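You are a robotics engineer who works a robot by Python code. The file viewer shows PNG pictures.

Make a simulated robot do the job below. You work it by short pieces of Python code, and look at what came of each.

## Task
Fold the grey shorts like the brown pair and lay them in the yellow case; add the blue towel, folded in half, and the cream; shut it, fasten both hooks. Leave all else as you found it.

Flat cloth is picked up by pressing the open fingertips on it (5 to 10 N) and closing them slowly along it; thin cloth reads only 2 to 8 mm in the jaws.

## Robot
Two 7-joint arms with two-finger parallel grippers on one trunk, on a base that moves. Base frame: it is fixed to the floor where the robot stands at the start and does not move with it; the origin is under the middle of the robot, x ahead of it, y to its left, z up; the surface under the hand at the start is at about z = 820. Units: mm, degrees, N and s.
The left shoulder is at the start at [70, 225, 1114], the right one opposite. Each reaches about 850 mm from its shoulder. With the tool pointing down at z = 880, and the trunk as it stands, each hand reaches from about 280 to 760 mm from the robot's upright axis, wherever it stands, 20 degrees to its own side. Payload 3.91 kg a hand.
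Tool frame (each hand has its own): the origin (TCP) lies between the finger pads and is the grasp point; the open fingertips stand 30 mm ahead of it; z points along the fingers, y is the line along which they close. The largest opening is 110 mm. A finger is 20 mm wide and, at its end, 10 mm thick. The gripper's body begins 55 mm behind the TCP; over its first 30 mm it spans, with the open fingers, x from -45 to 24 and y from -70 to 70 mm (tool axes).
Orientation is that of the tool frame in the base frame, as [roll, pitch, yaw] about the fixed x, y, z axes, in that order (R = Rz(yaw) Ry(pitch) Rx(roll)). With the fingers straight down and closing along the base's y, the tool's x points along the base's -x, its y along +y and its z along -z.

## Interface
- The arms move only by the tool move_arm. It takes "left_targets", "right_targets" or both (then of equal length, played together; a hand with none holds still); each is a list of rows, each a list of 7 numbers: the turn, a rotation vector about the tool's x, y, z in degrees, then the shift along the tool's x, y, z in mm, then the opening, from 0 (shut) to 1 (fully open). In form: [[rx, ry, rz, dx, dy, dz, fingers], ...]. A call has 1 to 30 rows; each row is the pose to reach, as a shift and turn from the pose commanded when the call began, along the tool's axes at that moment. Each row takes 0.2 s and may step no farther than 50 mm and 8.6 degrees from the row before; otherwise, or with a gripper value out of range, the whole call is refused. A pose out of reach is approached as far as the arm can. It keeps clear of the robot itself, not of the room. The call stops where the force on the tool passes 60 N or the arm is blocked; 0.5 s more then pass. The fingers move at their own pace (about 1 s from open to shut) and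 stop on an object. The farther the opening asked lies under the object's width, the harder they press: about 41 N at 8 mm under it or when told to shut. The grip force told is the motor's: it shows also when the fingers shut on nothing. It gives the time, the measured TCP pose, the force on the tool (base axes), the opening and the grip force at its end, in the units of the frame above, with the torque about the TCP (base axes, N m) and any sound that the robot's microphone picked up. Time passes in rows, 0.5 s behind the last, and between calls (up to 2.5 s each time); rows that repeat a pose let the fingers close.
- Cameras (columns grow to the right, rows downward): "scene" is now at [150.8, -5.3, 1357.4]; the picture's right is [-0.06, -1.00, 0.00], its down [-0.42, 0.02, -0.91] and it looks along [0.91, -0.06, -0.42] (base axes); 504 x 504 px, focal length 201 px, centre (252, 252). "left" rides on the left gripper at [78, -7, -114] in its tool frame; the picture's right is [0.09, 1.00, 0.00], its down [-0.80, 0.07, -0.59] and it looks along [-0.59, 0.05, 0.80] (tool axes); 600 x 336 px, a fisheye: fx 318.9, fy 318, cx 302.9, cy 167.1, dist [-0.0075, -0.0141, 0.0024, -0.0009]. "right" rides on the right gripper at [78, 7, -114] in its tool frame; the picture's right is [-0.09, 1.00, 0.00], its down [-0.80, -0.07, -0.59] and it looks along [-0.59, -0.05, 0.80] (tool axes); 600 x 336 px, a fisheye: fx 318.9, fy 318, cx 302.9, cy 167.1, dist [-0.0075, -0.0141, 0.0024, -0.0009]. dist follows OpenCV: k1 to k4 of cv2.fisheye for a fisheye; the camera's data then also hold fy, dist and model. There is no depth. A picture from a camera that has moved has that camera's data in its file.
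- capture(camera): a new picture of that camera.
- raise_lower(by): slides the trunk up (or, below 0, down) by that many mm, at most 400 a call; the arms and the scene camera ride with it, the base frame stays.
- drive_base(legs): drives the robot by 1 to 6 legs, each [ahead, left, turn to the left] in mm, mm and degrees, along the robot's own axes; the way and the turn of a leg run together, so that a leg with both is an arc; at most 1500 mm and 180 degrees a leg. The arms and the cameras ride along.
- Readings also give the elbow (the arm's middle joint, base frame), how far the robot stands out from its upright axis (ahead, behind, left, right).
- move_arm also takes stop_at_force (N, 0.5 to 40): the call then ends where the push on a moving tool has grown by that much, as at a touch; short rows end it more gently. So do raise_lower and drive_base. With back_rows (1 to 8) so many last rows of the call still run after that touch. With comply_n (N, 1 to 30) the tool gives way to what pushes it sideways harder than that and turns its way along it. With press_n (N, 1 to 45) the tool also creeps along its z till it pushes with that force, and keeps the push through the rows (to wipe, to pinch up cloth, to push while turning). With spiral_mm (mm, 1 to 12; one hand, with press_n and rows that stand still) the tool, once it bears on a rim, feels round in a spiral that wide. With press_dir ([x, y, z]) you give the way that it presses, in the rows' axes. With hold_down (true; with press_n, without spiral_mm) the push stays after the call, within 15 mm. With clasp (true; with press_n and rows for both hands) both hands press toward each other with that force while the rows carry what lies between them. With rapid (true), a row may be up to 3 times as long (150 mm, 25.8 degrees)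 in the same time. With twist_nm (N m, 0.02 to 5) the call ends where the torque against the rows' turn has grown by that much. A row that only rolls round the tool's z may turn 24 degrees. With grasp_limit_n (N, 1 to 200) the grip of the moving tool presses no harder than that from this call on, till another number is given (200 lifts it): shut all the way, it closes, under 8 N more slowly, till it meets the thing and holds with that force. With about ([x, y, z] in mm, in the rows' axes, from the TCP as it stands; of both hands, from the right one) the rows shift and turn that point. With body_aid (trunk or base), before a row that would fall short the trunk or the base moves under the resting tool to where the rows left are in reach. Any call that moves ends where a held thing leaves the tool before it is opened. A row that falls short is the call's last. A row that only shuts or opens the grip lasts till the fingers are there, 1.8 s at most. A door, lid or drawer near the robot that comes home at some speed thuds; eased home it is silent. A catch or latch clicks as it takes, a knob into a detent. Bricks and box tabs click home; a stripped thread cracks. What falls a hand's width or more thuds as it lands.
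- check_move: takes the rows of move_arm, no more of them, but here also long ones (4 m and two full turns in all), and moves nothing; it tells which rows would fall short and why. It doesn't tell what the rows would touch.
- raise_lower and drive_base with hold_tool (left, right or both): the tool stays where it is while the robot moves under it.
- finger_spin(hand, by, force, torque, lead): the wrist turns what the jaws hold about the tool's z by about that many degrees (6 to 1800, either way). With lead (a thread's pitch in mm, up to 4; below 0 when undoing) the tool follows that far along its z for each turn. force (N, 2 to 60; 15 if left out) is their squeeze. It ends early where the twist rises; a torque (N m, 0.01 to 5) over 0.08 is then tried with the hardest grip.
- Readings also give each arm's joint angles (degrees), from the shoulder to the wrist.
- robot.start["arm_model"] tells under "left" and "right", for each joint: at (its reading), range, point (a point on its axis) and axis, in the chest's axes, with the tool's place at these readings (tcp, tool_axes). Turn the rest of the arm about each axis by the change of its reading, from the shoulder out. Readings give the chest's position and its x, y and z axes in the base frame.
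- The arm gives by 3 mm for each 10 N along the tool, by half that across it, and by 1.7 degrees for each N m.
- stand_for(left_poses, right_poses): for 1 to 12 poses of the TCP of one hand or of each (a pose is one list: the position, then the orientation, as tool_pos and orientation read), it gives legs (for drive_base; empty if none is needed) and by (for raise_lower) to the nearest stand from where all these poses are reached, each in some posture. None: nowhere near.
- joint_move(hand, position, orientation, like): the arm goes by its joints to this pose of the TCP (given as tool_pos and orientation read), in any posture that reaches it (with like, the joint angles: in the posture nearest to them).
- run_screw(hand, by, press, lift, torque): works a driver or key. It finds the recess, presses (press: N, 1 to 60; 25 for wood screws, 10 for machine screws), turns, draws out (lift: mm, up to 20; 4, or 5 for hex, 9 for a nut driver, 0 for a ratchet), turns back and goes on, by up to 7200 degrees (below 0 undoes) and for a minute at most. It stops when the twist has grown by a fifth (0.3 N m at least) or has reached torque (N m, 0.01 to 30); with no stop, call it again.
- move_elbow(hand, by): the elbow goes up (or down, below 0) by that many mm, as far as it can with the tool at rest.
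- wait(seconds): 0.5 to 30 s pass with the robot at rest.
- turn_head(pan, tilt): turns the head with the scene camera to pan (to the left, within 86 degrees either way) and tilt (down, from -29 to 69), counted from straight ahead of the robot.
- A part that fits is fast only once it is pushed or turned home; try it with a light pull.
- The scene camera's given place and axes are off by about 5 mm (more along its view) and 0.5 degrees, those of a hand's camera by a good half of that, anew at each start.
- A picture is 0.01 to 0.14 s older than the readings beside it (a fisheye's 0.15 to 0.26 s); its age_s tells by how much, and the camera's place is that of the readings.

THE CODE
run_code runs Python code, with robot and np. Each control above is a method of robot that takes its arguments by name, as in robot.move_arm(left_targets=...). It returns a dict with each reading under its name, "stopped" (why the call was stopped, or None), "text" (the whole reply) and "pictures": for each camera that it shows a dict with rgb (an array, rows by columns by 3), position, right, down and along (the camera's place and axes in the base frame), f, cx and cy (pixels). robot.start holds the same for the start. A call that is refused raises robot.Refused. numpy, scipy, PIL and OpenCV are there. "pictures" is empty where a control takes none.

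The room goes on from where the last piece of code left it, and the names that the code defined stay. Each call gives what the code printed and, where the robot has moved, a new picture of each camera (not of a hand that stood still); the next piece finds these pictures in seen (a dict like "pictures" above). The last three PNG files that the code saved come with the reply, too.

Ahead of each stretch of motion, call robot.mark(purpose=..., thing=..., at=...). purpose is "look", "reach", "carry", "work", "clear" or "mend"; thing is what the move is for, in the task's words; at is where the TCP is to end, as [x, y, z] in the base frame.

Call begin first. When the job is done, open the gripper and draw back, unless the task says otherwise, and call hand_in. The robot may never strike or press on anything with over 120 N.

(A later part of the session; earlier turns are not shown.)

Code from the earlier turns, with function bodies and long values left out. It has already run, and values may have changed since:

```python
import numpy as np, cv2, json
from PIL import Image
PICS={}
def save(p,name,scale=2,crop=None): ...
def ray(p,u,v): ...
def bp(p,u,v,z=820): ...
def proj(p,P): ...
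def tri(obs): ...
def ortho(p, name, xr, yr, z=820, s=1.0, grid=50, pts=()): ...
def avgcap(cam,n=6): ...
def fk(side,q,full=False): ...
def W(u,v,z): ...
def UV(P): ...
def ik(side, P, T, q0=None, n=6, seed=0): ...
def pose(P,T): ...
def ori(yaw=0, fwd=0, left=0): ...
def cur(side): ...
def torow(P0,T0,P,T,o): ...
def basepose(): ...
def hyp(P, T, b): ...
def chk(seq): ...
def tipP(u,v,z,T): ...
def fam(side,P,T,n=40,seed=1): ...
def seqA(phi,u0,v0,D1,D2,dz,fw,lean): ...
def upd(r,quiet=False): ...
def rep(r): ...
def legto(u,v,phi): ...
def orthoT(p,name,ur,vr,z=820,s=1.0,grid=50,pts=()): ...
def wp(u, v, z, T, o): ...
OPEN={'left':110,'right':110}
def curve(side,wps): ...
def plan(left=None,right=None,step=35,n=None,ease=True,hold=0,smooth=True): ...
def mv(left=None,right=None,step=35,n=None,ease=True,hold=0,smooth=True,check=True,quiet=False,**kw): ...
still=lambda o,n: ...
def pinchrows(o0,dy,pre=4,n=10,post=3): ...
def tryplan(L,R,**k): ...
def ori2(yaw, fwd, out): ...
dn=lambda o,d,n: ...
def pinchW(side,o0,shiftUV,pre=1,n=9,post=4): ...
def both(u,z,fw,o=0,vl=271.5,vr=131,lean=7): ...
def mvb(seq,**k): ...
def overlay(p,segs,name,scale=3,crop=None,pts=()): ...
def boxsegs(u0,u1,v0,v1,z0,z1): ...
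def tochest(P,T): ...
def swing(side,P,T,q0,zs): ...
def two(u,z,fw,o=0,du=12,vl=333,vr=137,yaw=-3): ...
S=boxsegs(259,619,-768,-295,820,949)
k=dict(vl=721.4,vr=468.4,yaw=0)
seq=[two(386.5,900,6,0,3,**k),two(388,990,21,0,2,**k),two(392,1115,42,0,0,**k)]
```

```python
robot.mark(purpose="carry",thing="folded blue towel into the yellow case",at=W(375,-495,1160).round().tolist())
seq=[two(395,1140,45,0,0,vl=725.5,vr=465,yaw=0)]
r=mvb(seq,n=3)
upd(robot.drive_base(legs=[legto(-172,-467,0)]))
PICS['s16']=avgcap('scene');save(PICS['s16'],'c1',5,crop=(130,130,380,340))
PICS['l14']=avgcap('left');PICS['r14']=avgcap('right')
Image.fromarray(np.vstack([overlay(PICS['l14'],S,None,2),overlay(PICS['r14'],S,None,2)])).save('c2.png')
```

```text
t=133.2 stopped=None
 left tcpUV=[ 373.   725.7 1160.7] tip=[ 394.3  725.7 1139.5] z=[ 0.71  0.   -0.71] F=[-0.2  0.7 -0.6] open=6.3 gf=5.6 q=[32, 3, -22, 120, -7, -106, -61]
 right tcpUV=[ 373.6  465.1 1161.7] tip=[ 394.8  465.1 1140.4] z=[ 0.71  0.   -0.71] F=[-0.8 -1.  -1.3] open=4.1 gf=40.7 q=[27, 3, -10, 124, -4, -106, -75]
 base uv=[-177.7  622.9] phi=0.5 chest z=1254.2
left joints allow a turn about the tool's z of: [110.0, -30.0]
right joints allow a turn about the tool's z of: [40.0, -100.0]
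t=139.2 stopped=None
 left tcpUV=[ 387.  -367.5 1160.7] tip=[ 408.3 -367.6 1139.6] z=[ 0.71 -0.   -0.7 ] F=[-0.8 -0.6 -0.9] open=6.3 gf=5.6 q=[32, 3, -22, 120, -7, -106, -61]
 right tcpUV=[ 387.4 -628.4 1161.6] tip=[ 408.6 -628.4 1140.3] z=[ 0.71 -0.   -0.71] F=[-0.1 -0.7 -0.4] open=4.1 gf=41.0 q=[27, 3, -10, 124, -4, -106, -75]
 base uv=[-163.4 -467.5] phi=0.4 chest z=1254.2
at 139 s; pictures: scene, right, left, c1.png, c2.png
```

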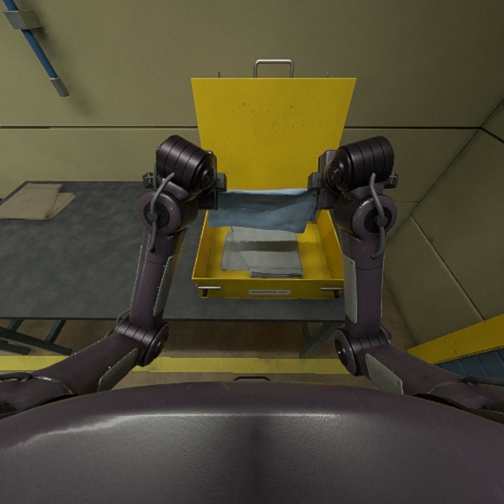

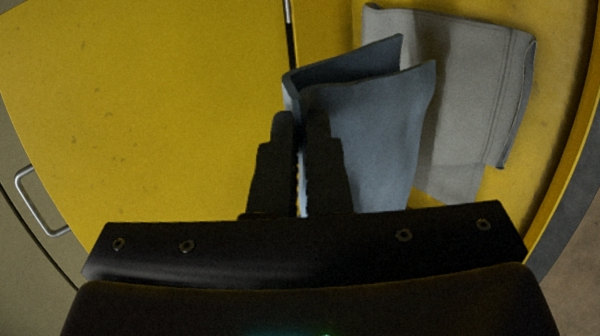

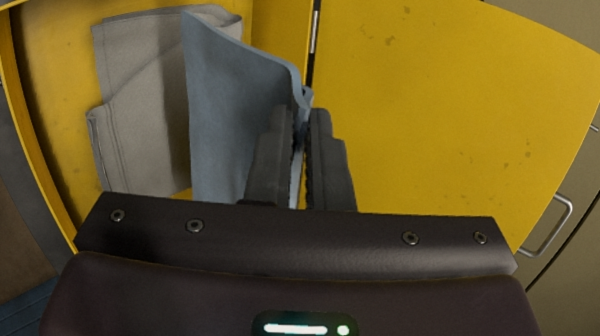

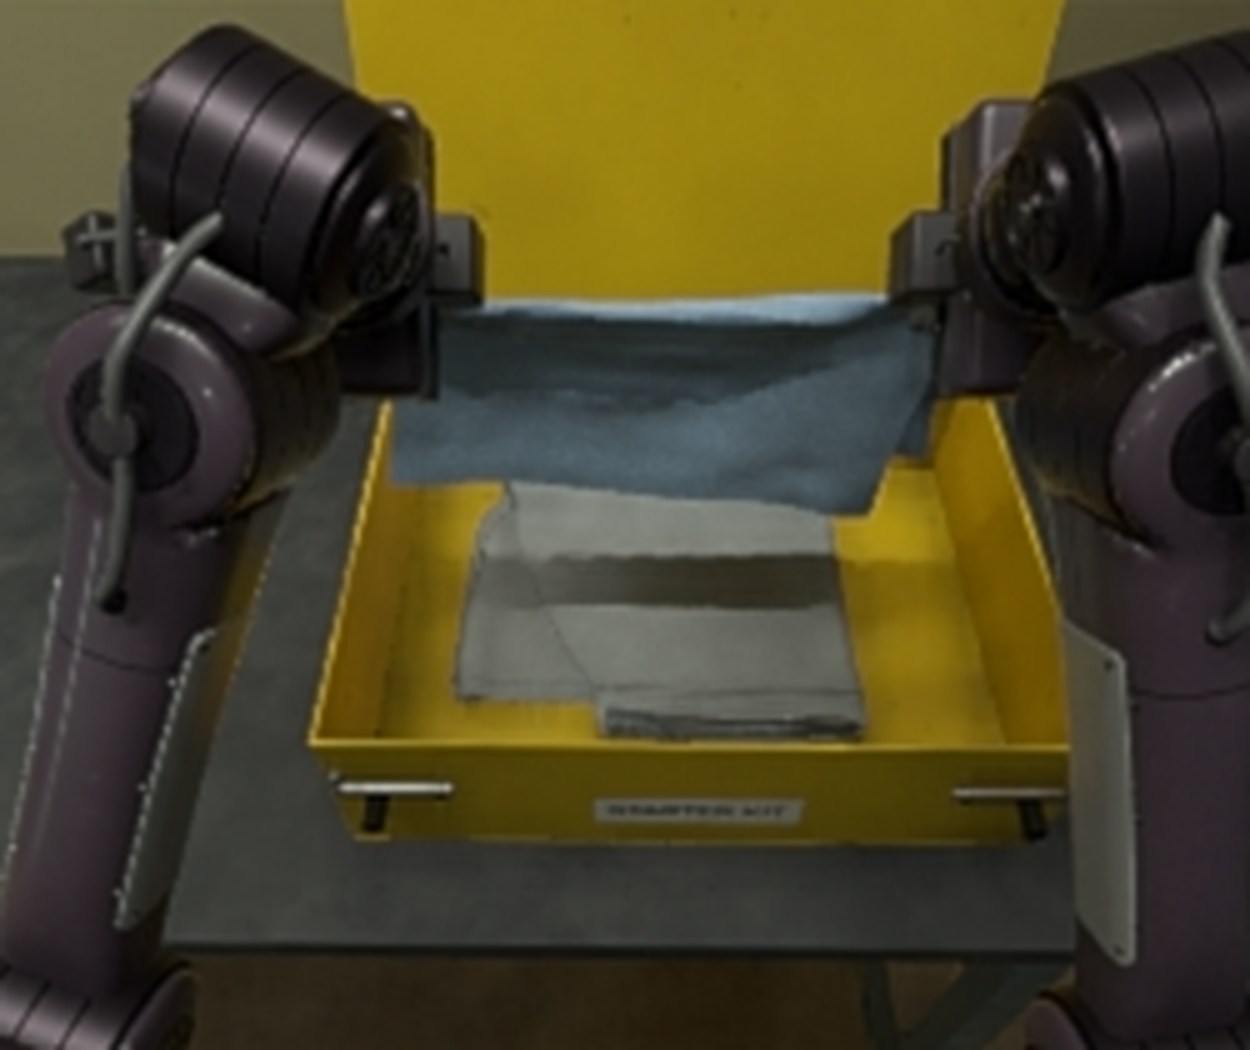

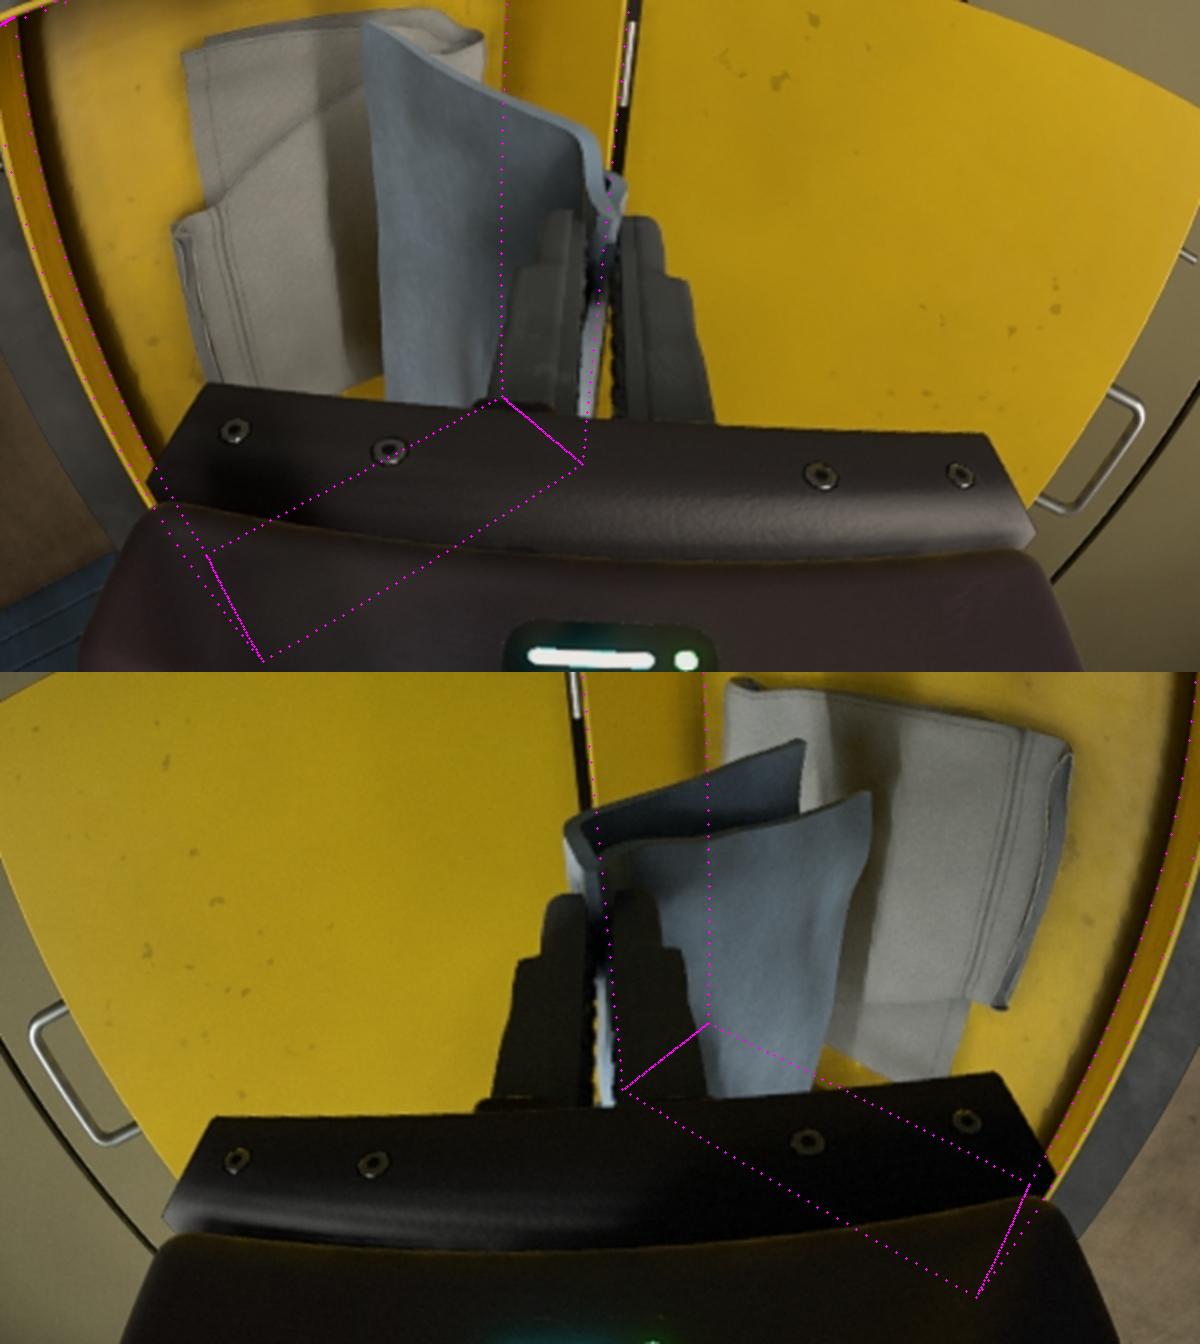

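```python
robot.mark(purpose="carry",thing="folded blue towel into the yellow case",at=W(510,-498,886).round().tolist())
k=dict(vl=-368,vr=-628,yaw=0)
seq=[two(352,1015,32,0,0,**k),two(378,975,25,0,0,**k),two(442,932,15,0,0,**k),two(511,857,1,0,0,**k)]
for n in(22,20,24):
    t=tryplan([s[0] for s in seq],[s[1] for s in seq],n=n);print(t)
    if 'every row' in t[1]: break
r=mvb(seq,n=n)
PICS['s17']=avgcap('scene');orthoT(PICS['s17'],'o1',(220,680),(-800,-260),z=845,s=2)
```

```text
(22, 'every row is in reach')
t=144.7 stopped=None
 left tcpUV=[ 510.3 -368.2  885.7] tip=[ 510.9 -368.3  855.7] z=[ 0.02 -0.   -1.  ] F=[1.  0.7 1.9] open=6.3 gf=5.4 q=[52, -9, -7, 40, -6, -90, -73]
 right tcpUV=[ 510.8 -629.2  887.1] tip=[ 511.4 -629.3  857.1] z=[ 0.02 -0.   -1.  ] F=[-0.8 -0.5 -0.6] open=4.1 gf=40.8 q=[48, -4, -3, 48, -4, -94, -80]
 base uv=[-163.4 -467.6] phi=0.4 chest z=1254.2
left joints allow a turn about the tool's z of: [140.0, -290.0]
right joints allow a turn about the tool's z of: [310.0, -140.0]
at 145 s; pictures: scene, right, left, o1.png
```

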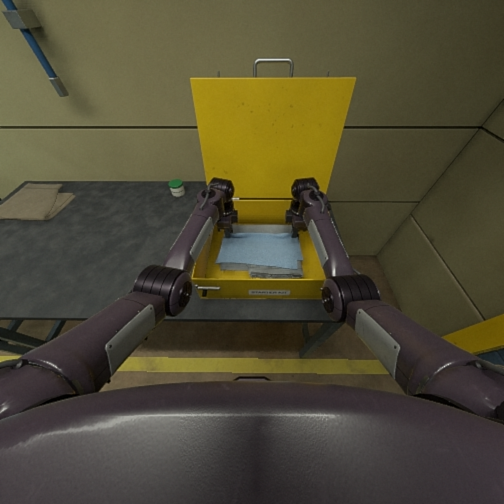

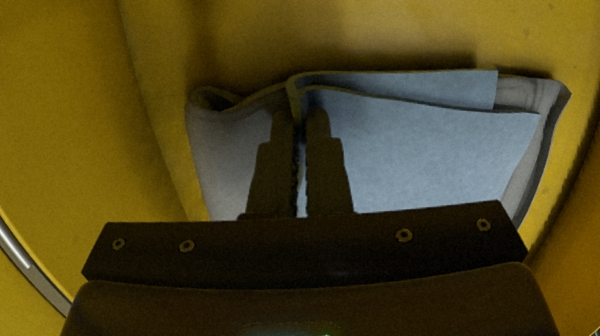

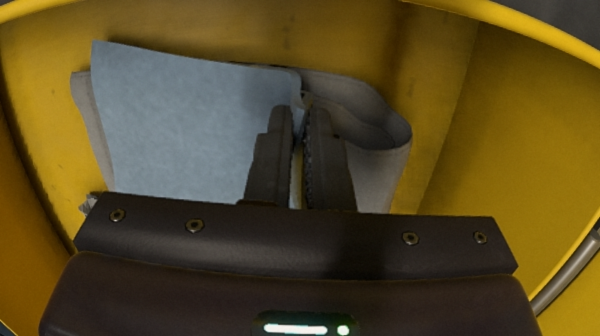

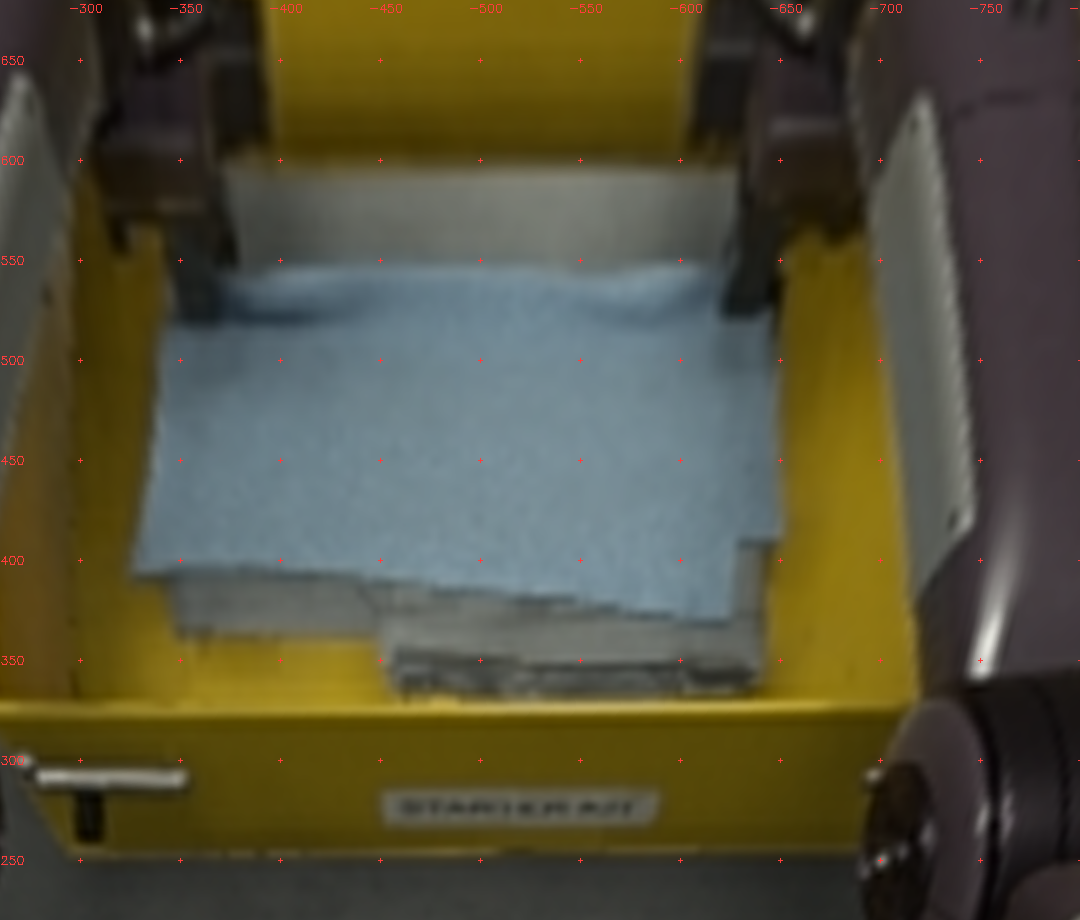

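```python
robot.mark(purpose="clear",thing="blue towel: let go in the case",at=W(500,-498,930).round().tolist())
seq=[two(514,860,1,42,0,**k),two(505,900,8,48,0,**k)]
r=mvb(seq,n=8)
PICS['s17']=avgcap('scene');orthoT(PICS['s17'],'o1',(220,680),(-800,-260),z=845,s=2)
PICS['l15']=avgcap('left');PICS['r15']=avgcap('right')
orthoT(PICS['l15'],'o2',(300,620),(-600,-280),z=842,s=3,grid=20);orthoT(PICS['r15'],'o3',(300,620),(-720,-400),z=845,s=3,grid=20)
```

```text
t=146.8 stopped=None
 left tcpUV=[ 500.6 -368.4  930.2] tip=[ 504.5 -368.3  900.5] z=[ 0.13  0.   -0.99] F=[ 0.2 -0.   0. ] open=46.2 gf=0.0 q=[44, -8, -10, 59, -7, -96, -71]
 right tcpUV=[ 500.8 -627.8  929.2] tip=[ 505.  -627.7  899.5] z=[ 0.14  0.01 -0.99] F=[-0.1 -0.7 -0.6] open=46.2 gf=0.0 q=[41, -4, -4, 65, -5, -98, -79]
 base uv=[-163.4 -467.6] phi=0.4 chest z=1254.2
left joints allow a turn about the tool's z of: [180.0, -70.0]
right joints allow a turn about the tool's z of: [70.0, -170.0]
at 147 s; pictures: scene, right, left, o1.png, o2.png, o3.png
```

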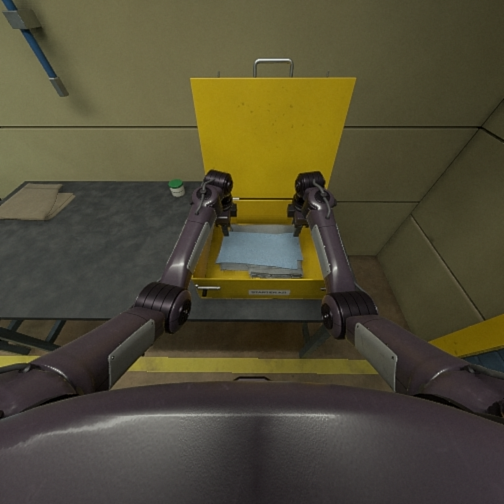

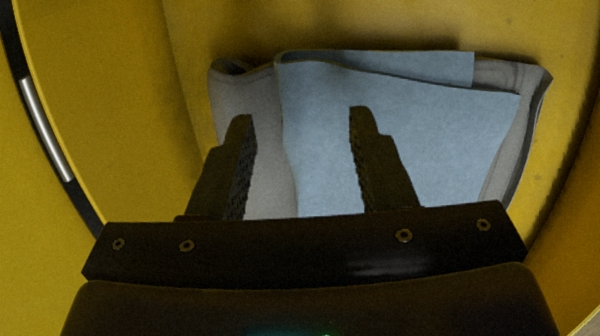

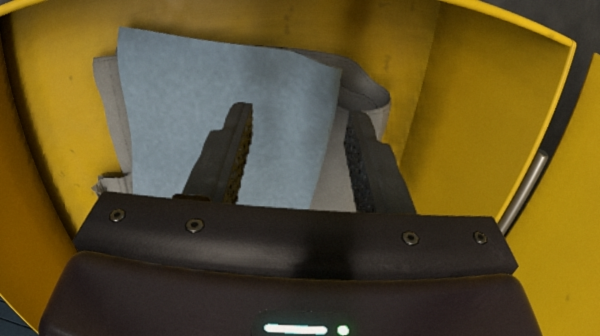

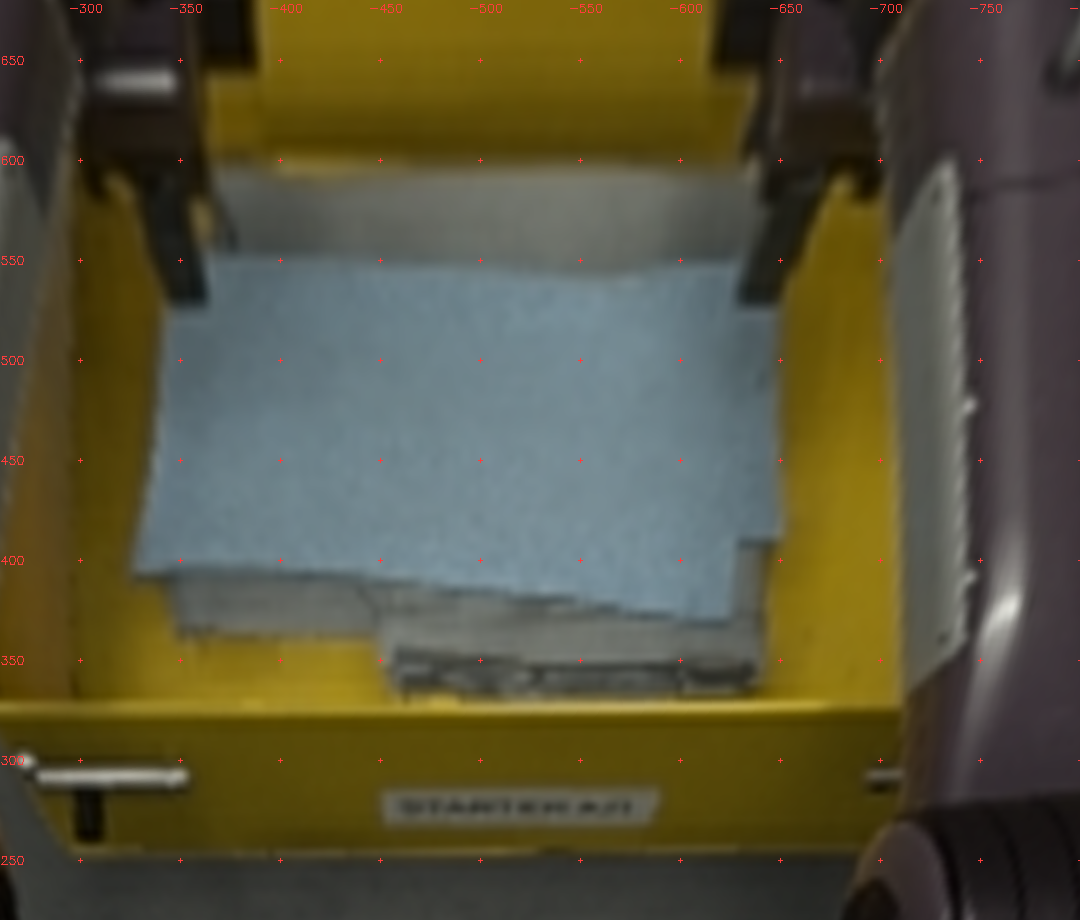

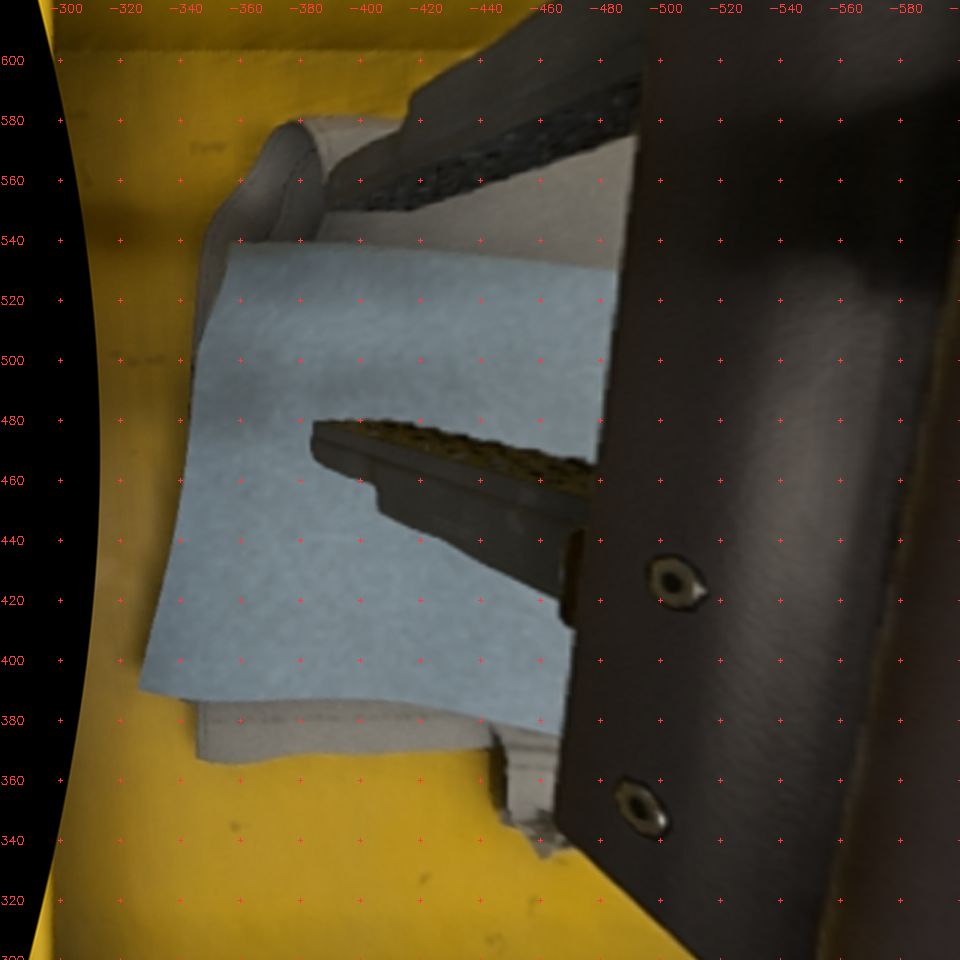

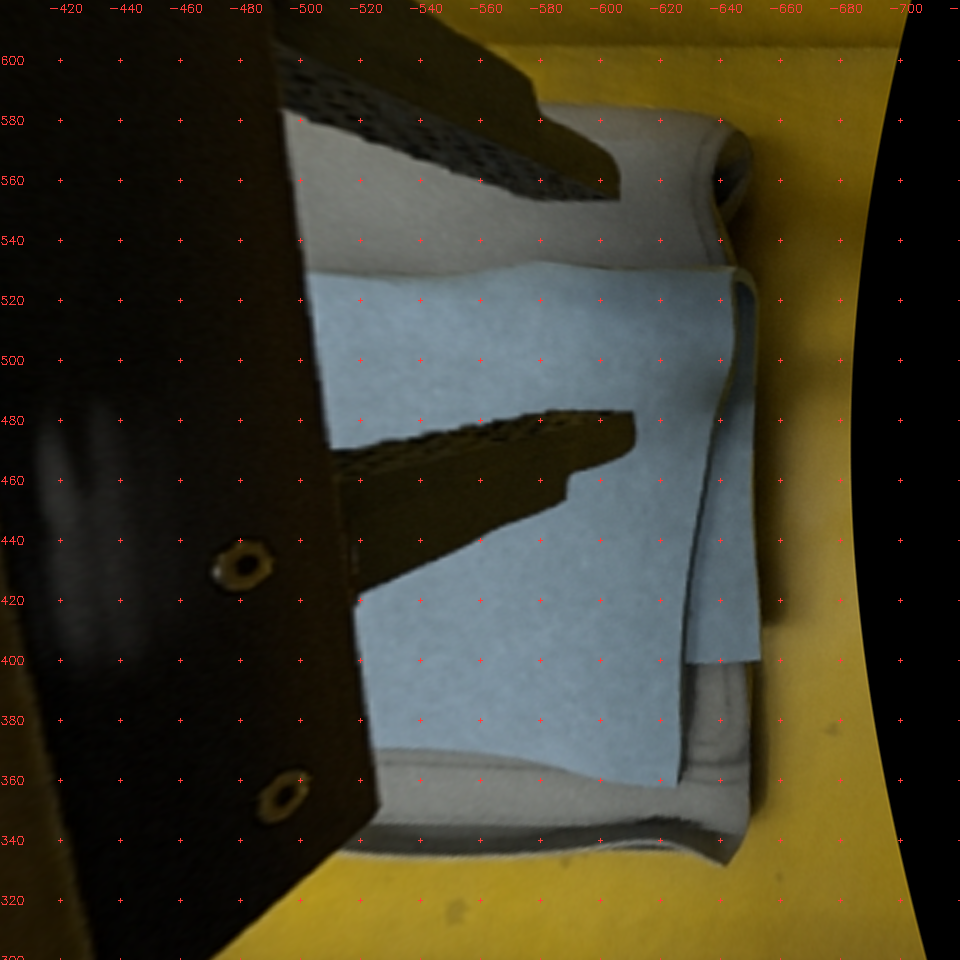

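```python
robot.mark(purpose="mend",thing="blue towel: square its top half",at=W(482,-618,872).round().tolist())
R=[wp(455,-607,868,ori2(90,0,0),46),wp(450,-605,842,ori2(90,0,0),46),wp(466,-611,842,ori2(93.5,0,0),46)]
a=plan(None,R,n=13,smooth=False);print(robot.check_move(**a)['text'])
r=mv(None,R[:2],n=6)
r=mv(None,[wp(470,-613,842,ori2(94.5,0,0),46)],n=5)
PICS['s18']=avgcap('scene');orthoT(PICS['s18'],'o1',(220,680),(-800,-260),z=845,s=2)
PICS['l15']=avgcap('left');PICS['r15']=avgcap('right')
orthoT(PICS['l15'],'o2',(300,620),(-600,-280),z=842,s=2.5,grid=20);orthoT(PICS['r15'],'o3',(300,620),(-720,-400),z=845,s=2.5,grid=20)
```

```text
every row is in reach
t=148.5 stopped=None
 left tcpUV=[ 500.4 -368.2  930.2] tip=[ 504.3 -368.1  900.5] z=[ 0.13  0.   -0.99] F=[ 0.1 -0.1  0.1] open=46.2 gf=0.0 q=[44, -8, -10, 59, -7, -96, -71]
 right tcpUV=[ 450.5 -605.3  873.4] tip=[ 450.4 -605.4  843.4] z=[-0. -0. -1.] F=[ 0.3 -1.1  2. ] open=46.2 gf=0.1 q=[34, -5, -6, 66, -5, -101, -76]
 base uv=[-163.4 -467.6] phi=0.4 chest z=1254.2
right joints allow a turn about the tool's z of: [60.0, -160.0]
t=149.9 stopped=None
 left tcpUV=[ 500.4 -368.   930.4] tip=[ 504.4 -367.9  900.7] z=[ 0.13  0.   -0.99] F=[ 0.2 -0.2  0.2] open=46.2 gf=0.1 q=[44, -8, -10, 59, -7, -96, -71]
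 right tcpUV=[ 469.4 -612.   872.4] tip=[ 469.5 -612.   842.4] z=[ 0.  0. -1.] F=[-1.9 -0.8  2. ] open=46.2 gf=0.1 q=[38, -5, -4, 60, -8, -98, -80]
 base uv=[-163.4 -467.6] phi=0.4 chest z=1254.2
right joints allow a turn about the tool's z of: [80.0, -170.0]
at 150 s; pictures: scene, right, o1.png, o2.png, o3.png
```

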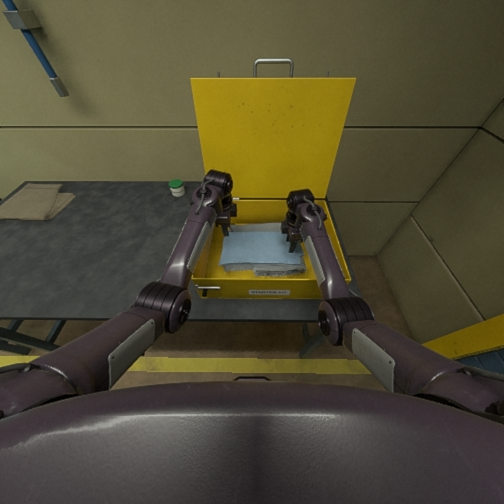

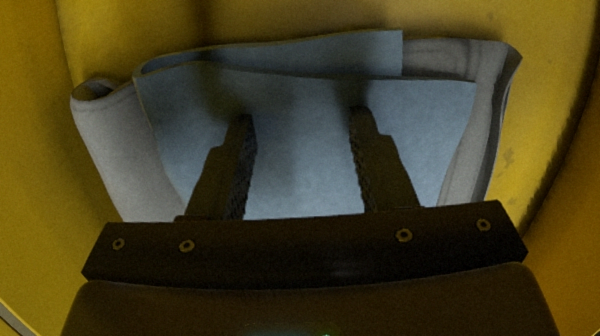

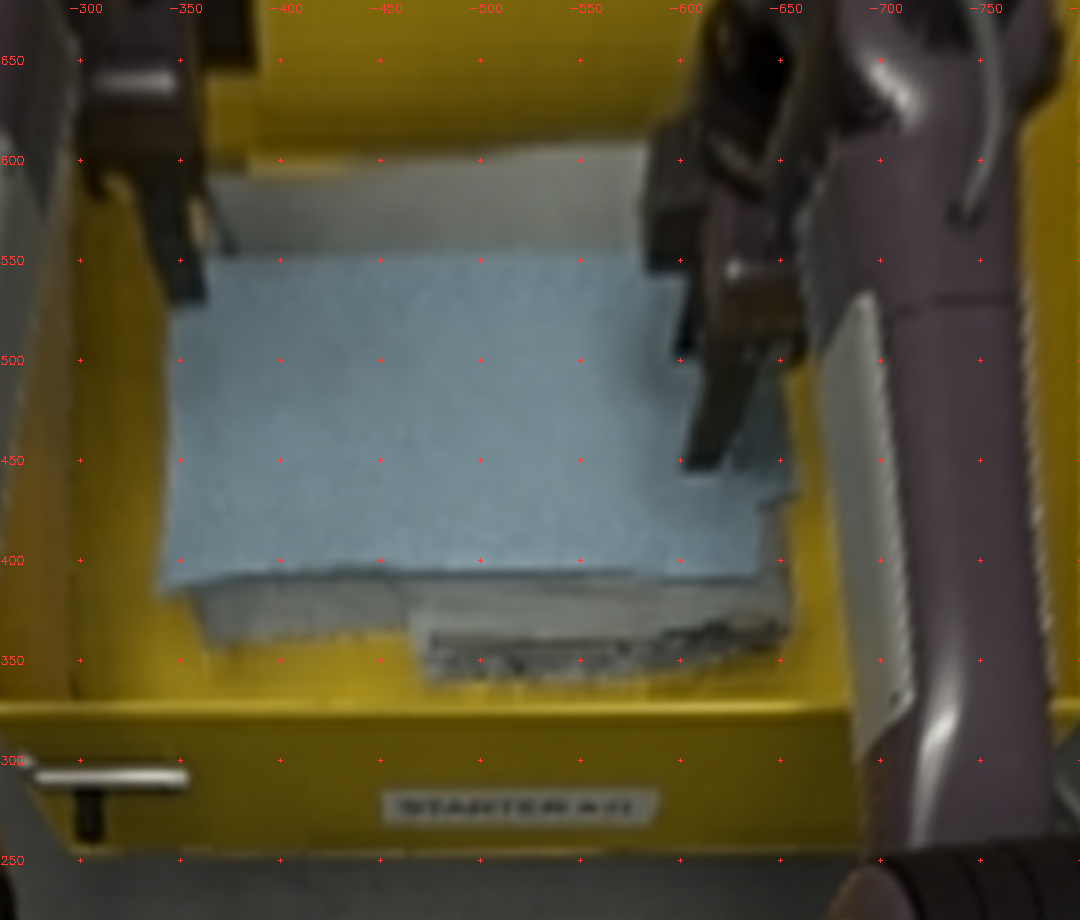

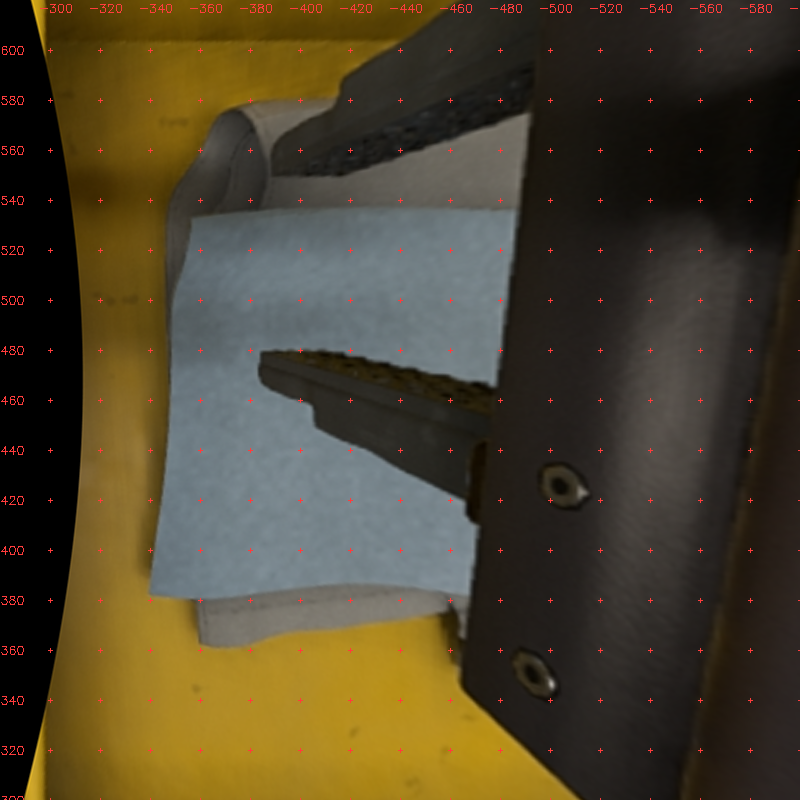

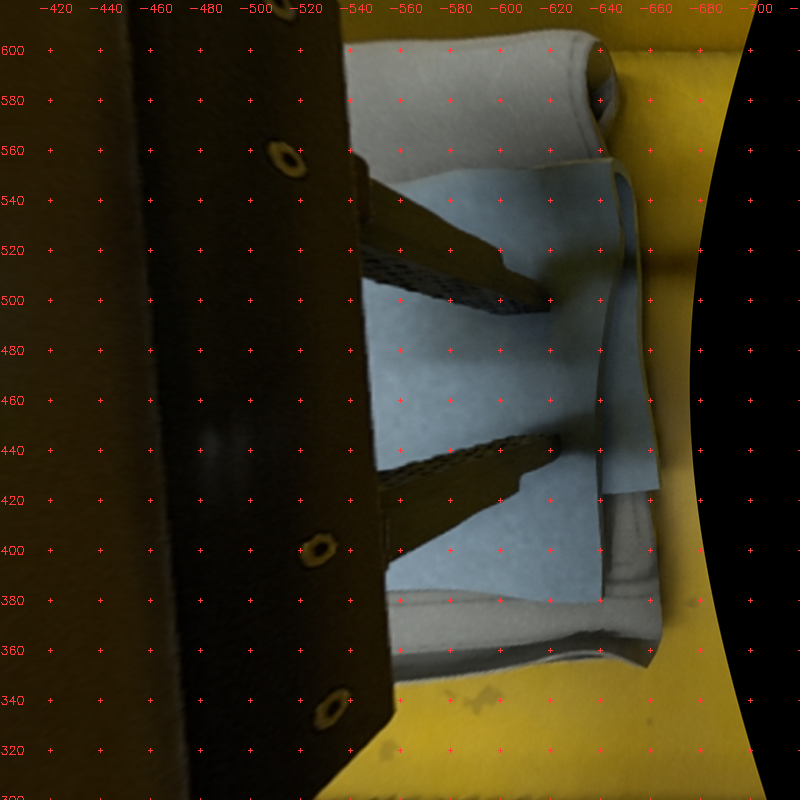

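```python
def twofinger(A,B):
    A=W(*A);B=W(*B);y=(A-B)/np.linalg.norm(A-B);z=np.array([0,0,-1.]);z-=y*(y@z);z/=np.linalg.norm(z)
    T=np.stack([np.cross(y,z),y,z],1);return ((A+B)/2-30*z,T,np.linalg.norm(A-B)-10)
robot.mark(purpose="mend",thing="blue towel: square its top half",at=W(476,-646,870).round().tolist())
R=[wp(468,-613,862,ori2(96,1,0),45),twofinger((437,-654,858),(478,-630,865)),twofinger((437,-654,836),(478,-630,843))]
print(tryplan(None,R,step=18))
r=mv(None,R,step=18)
PICS['r16']=avgcap('right');orthoT(PICS['r16'],'o3',(340,620),(-720,-480),z=842,s=3.5,grid=20)
```

```text
(13, 'every row is in reach')
t=152.9 stopped=None
 left tcpUV=[ 500.3 -368.4  930.5] tip=[ 504.3 -368.3  900.8] z=[ 0.13  0.   -0.99] F=[ 0.   0.6 -0.2] open=46.2 gf=0.0 q=[44, -8, -10, 59, -7, -96, -71]
 right tcpUV=[ 454.  -645.3  868.5] tip=[ 457.9 -643.2  838.8] z=[ 0.13  0.07 -0.99] F=[-0.5 -2.6  1.3] open=37.4 gf=0.1 q=[30, -4, 5, 72, -24, -95, -99]
 base uv=[-163.4 -467.6] phi=0.4 chest z=1254.3
right joints allow a turn about the tool's z of: [120.0, -130.0]
at 153 s; pictures: scene, right, o3.png
```

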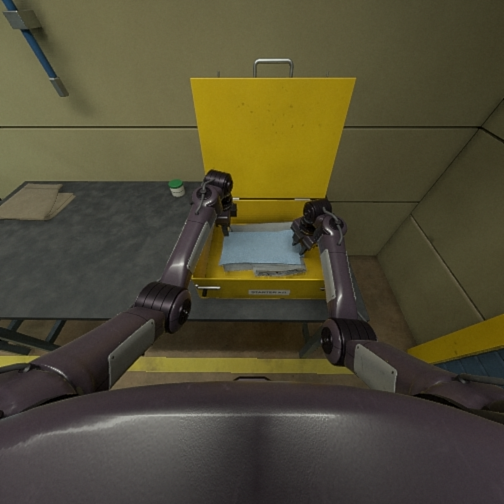

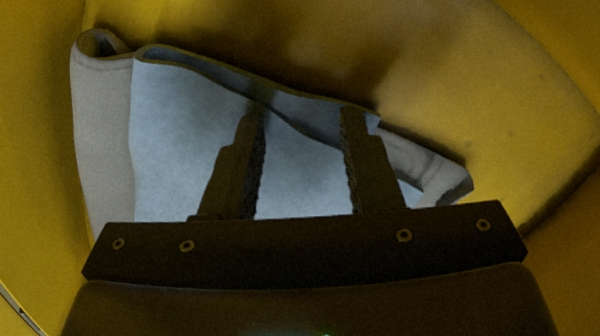

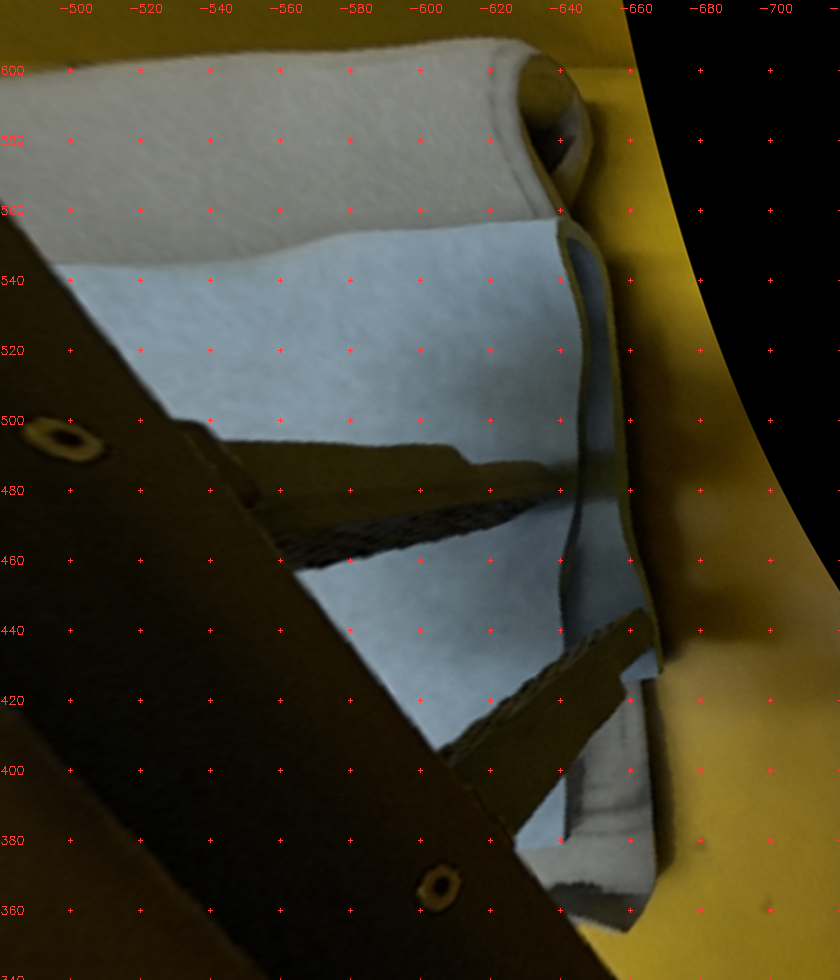

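```python
A=(437,-654.5,834.5)
R=[twofinger(A,(478+43*t,-630-8*t,843+2*t)) for t in np.linspace(0,1,11)]
P0,T0=cur('right');rows=[torow(P0,T0,*w) for w in R]
rows=[rows[0]]+rows
for i in range(len(rows)-1): rows[i][6]=rows[i+1][6]   # the grip lags the arm by about a row
print(robot.check_move(right_targets=rows)['text'])
upd(robot.move_arm(right_targets=rows));OPEN['right']=R[-1][2]
PICS['r16']=avgcap('right');orthoT(PICS['r16'],'o3',(340,620),(-720,-480),z=842,s=3.5,grid=20)
PICS['s18']=avgcap('scene');orthoT(PICS['s18'],'o1',(220,680),(-800,-260),z=845,s=2)
```

```text
every row is in reach
t=156.1 stopped=None
 left tcpUV=[ 500.4 -368.5  930.3] tip=[ 504.4 -368.3  900.6] z=[ 0.13  0.   -0.99] F=[-0.6  0.6 -0.2] open=46.2 gf=0.0 q=[44, -8, -10, 59, -7, -96, -71]
 right tcpUV=[ 475.6 -645.7  868.5] tip=[ 479.  -644.9  838.7] z=[ 0.12  0.03 -0.99] F=[-1.5 -2.3  1.9] open=76.2 gf=0.1 q=[34, -2, 0, 66, -14, -93, -86]
 base uv=[-163.4 -467.6] phi=0.4 chest z=1254.2
right joints allow a turn about the tool's z of: [240.0, -170.0]
at 156 s; pictures: scene, right, o3.png, o1.png
```

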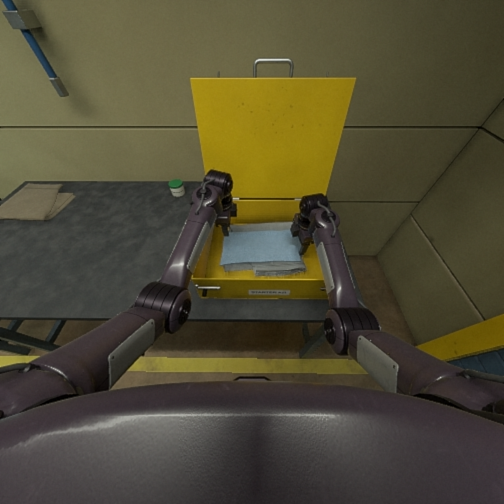

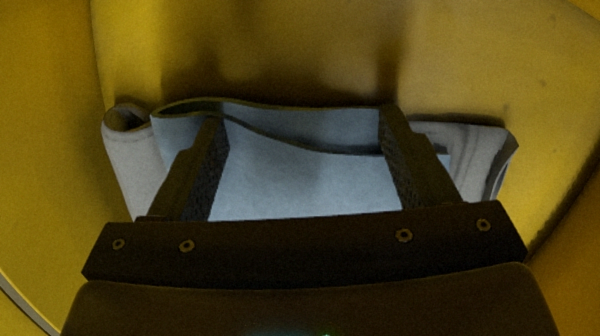

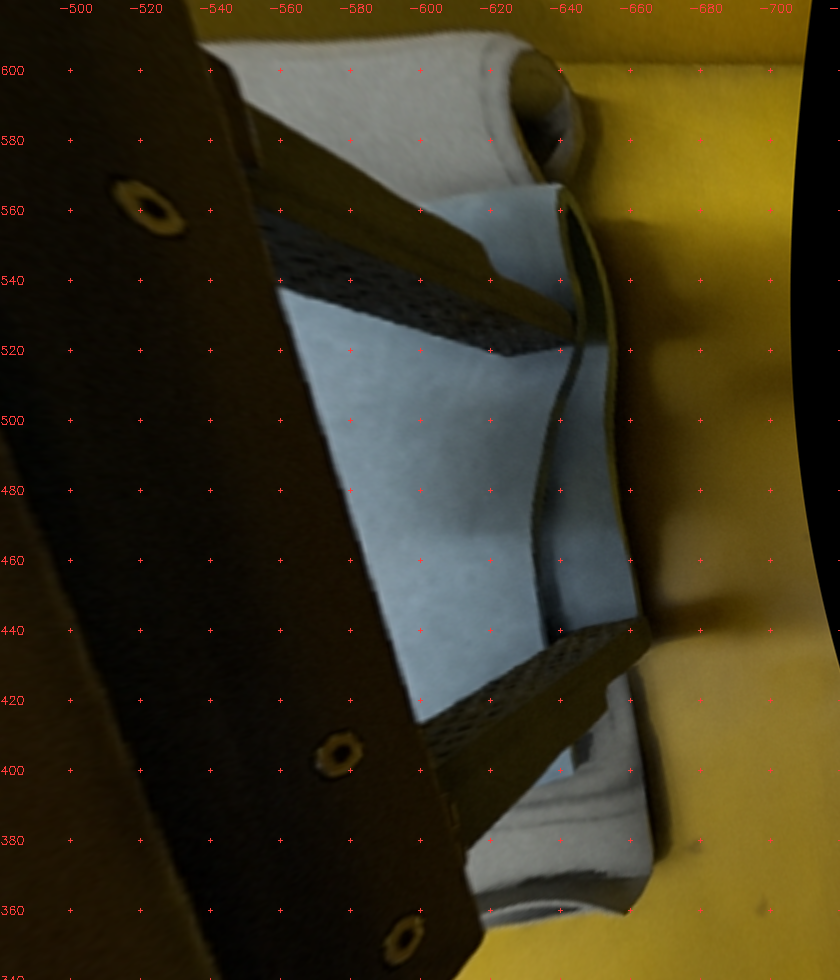

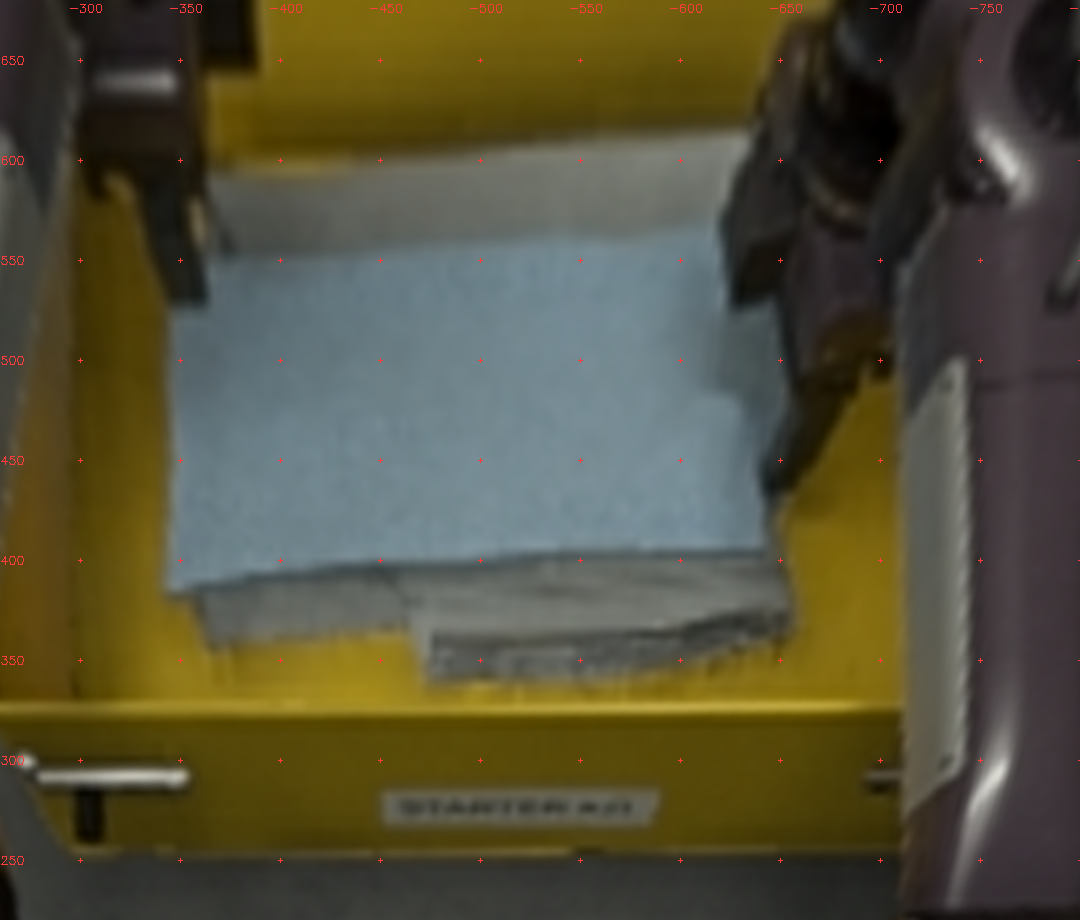

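```python
R=[twofinger(A,(521+22*t,-638-4*t,844.5+2*t)) for t in np.linspace(0,1,6)][1:]
P0,T0=cur('right');rows=[torow(P0,T0,*w) for w in R]
for i in range(len(rows)-1): rows[i][6]=rows[i+1][6]
rows+=[rows[-1]]
Pe,Te,oe=R[-1]
rows+=[torow(P0,T0,Pe+np.array([0,0,h]),Te,oe) for h in(8,25,45,55)]
print(robot.check_move(right_targets=rows)['text'])
upd(robot.move_arm(right_targets=rows));OPEN['right']=oe
PICS['r16']=avgcap('right');orthoT(PICS['r16'],'o3',(320,620),(-720,-460),z=845,s=3.2,grid=20)
PICS['l16']=avgcap('left');orthoT(PICS['l16'],'o2',(300,620),(-600,-280),z=842,s=2.5,grid=20)
PICS['s18']=avgcap('scene');orthoT(PICS['s18'],'o1',(220,680),(-800,-260),z=845,s=2)
```

```text
every row is in reach
t=158.5 stopped=None
 left tcpUV=[ 500.6 -368.4  930.1] tip=[ 504.6 -368.3  900.4] z=[ 0.13  0.   -0.99] F=[-0.5  0.4 -0.2] open=46.2 gf=0.0 q=[44, -8, -10, 59, -7, -96, -71]
 right tcpUV=[ 485.9 -649.   924.8] tip=[ 489.4 -648.6  895. ] z=[ 0.12  0.01 -0.99] F=[ 0.3 -0.7 -1. ] open=97.3 gf=0.0 q=[38, -3, 1, 69, -12, -100, -83]
 base uv=[-163.4 -467.6] phi=0.4 chest z=1254.2
right joints allow a turn about the tool's z of: [70.0, -150.0]
at 159 s; pictures: scene, right, o3.png, o2.png, o1.png
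```

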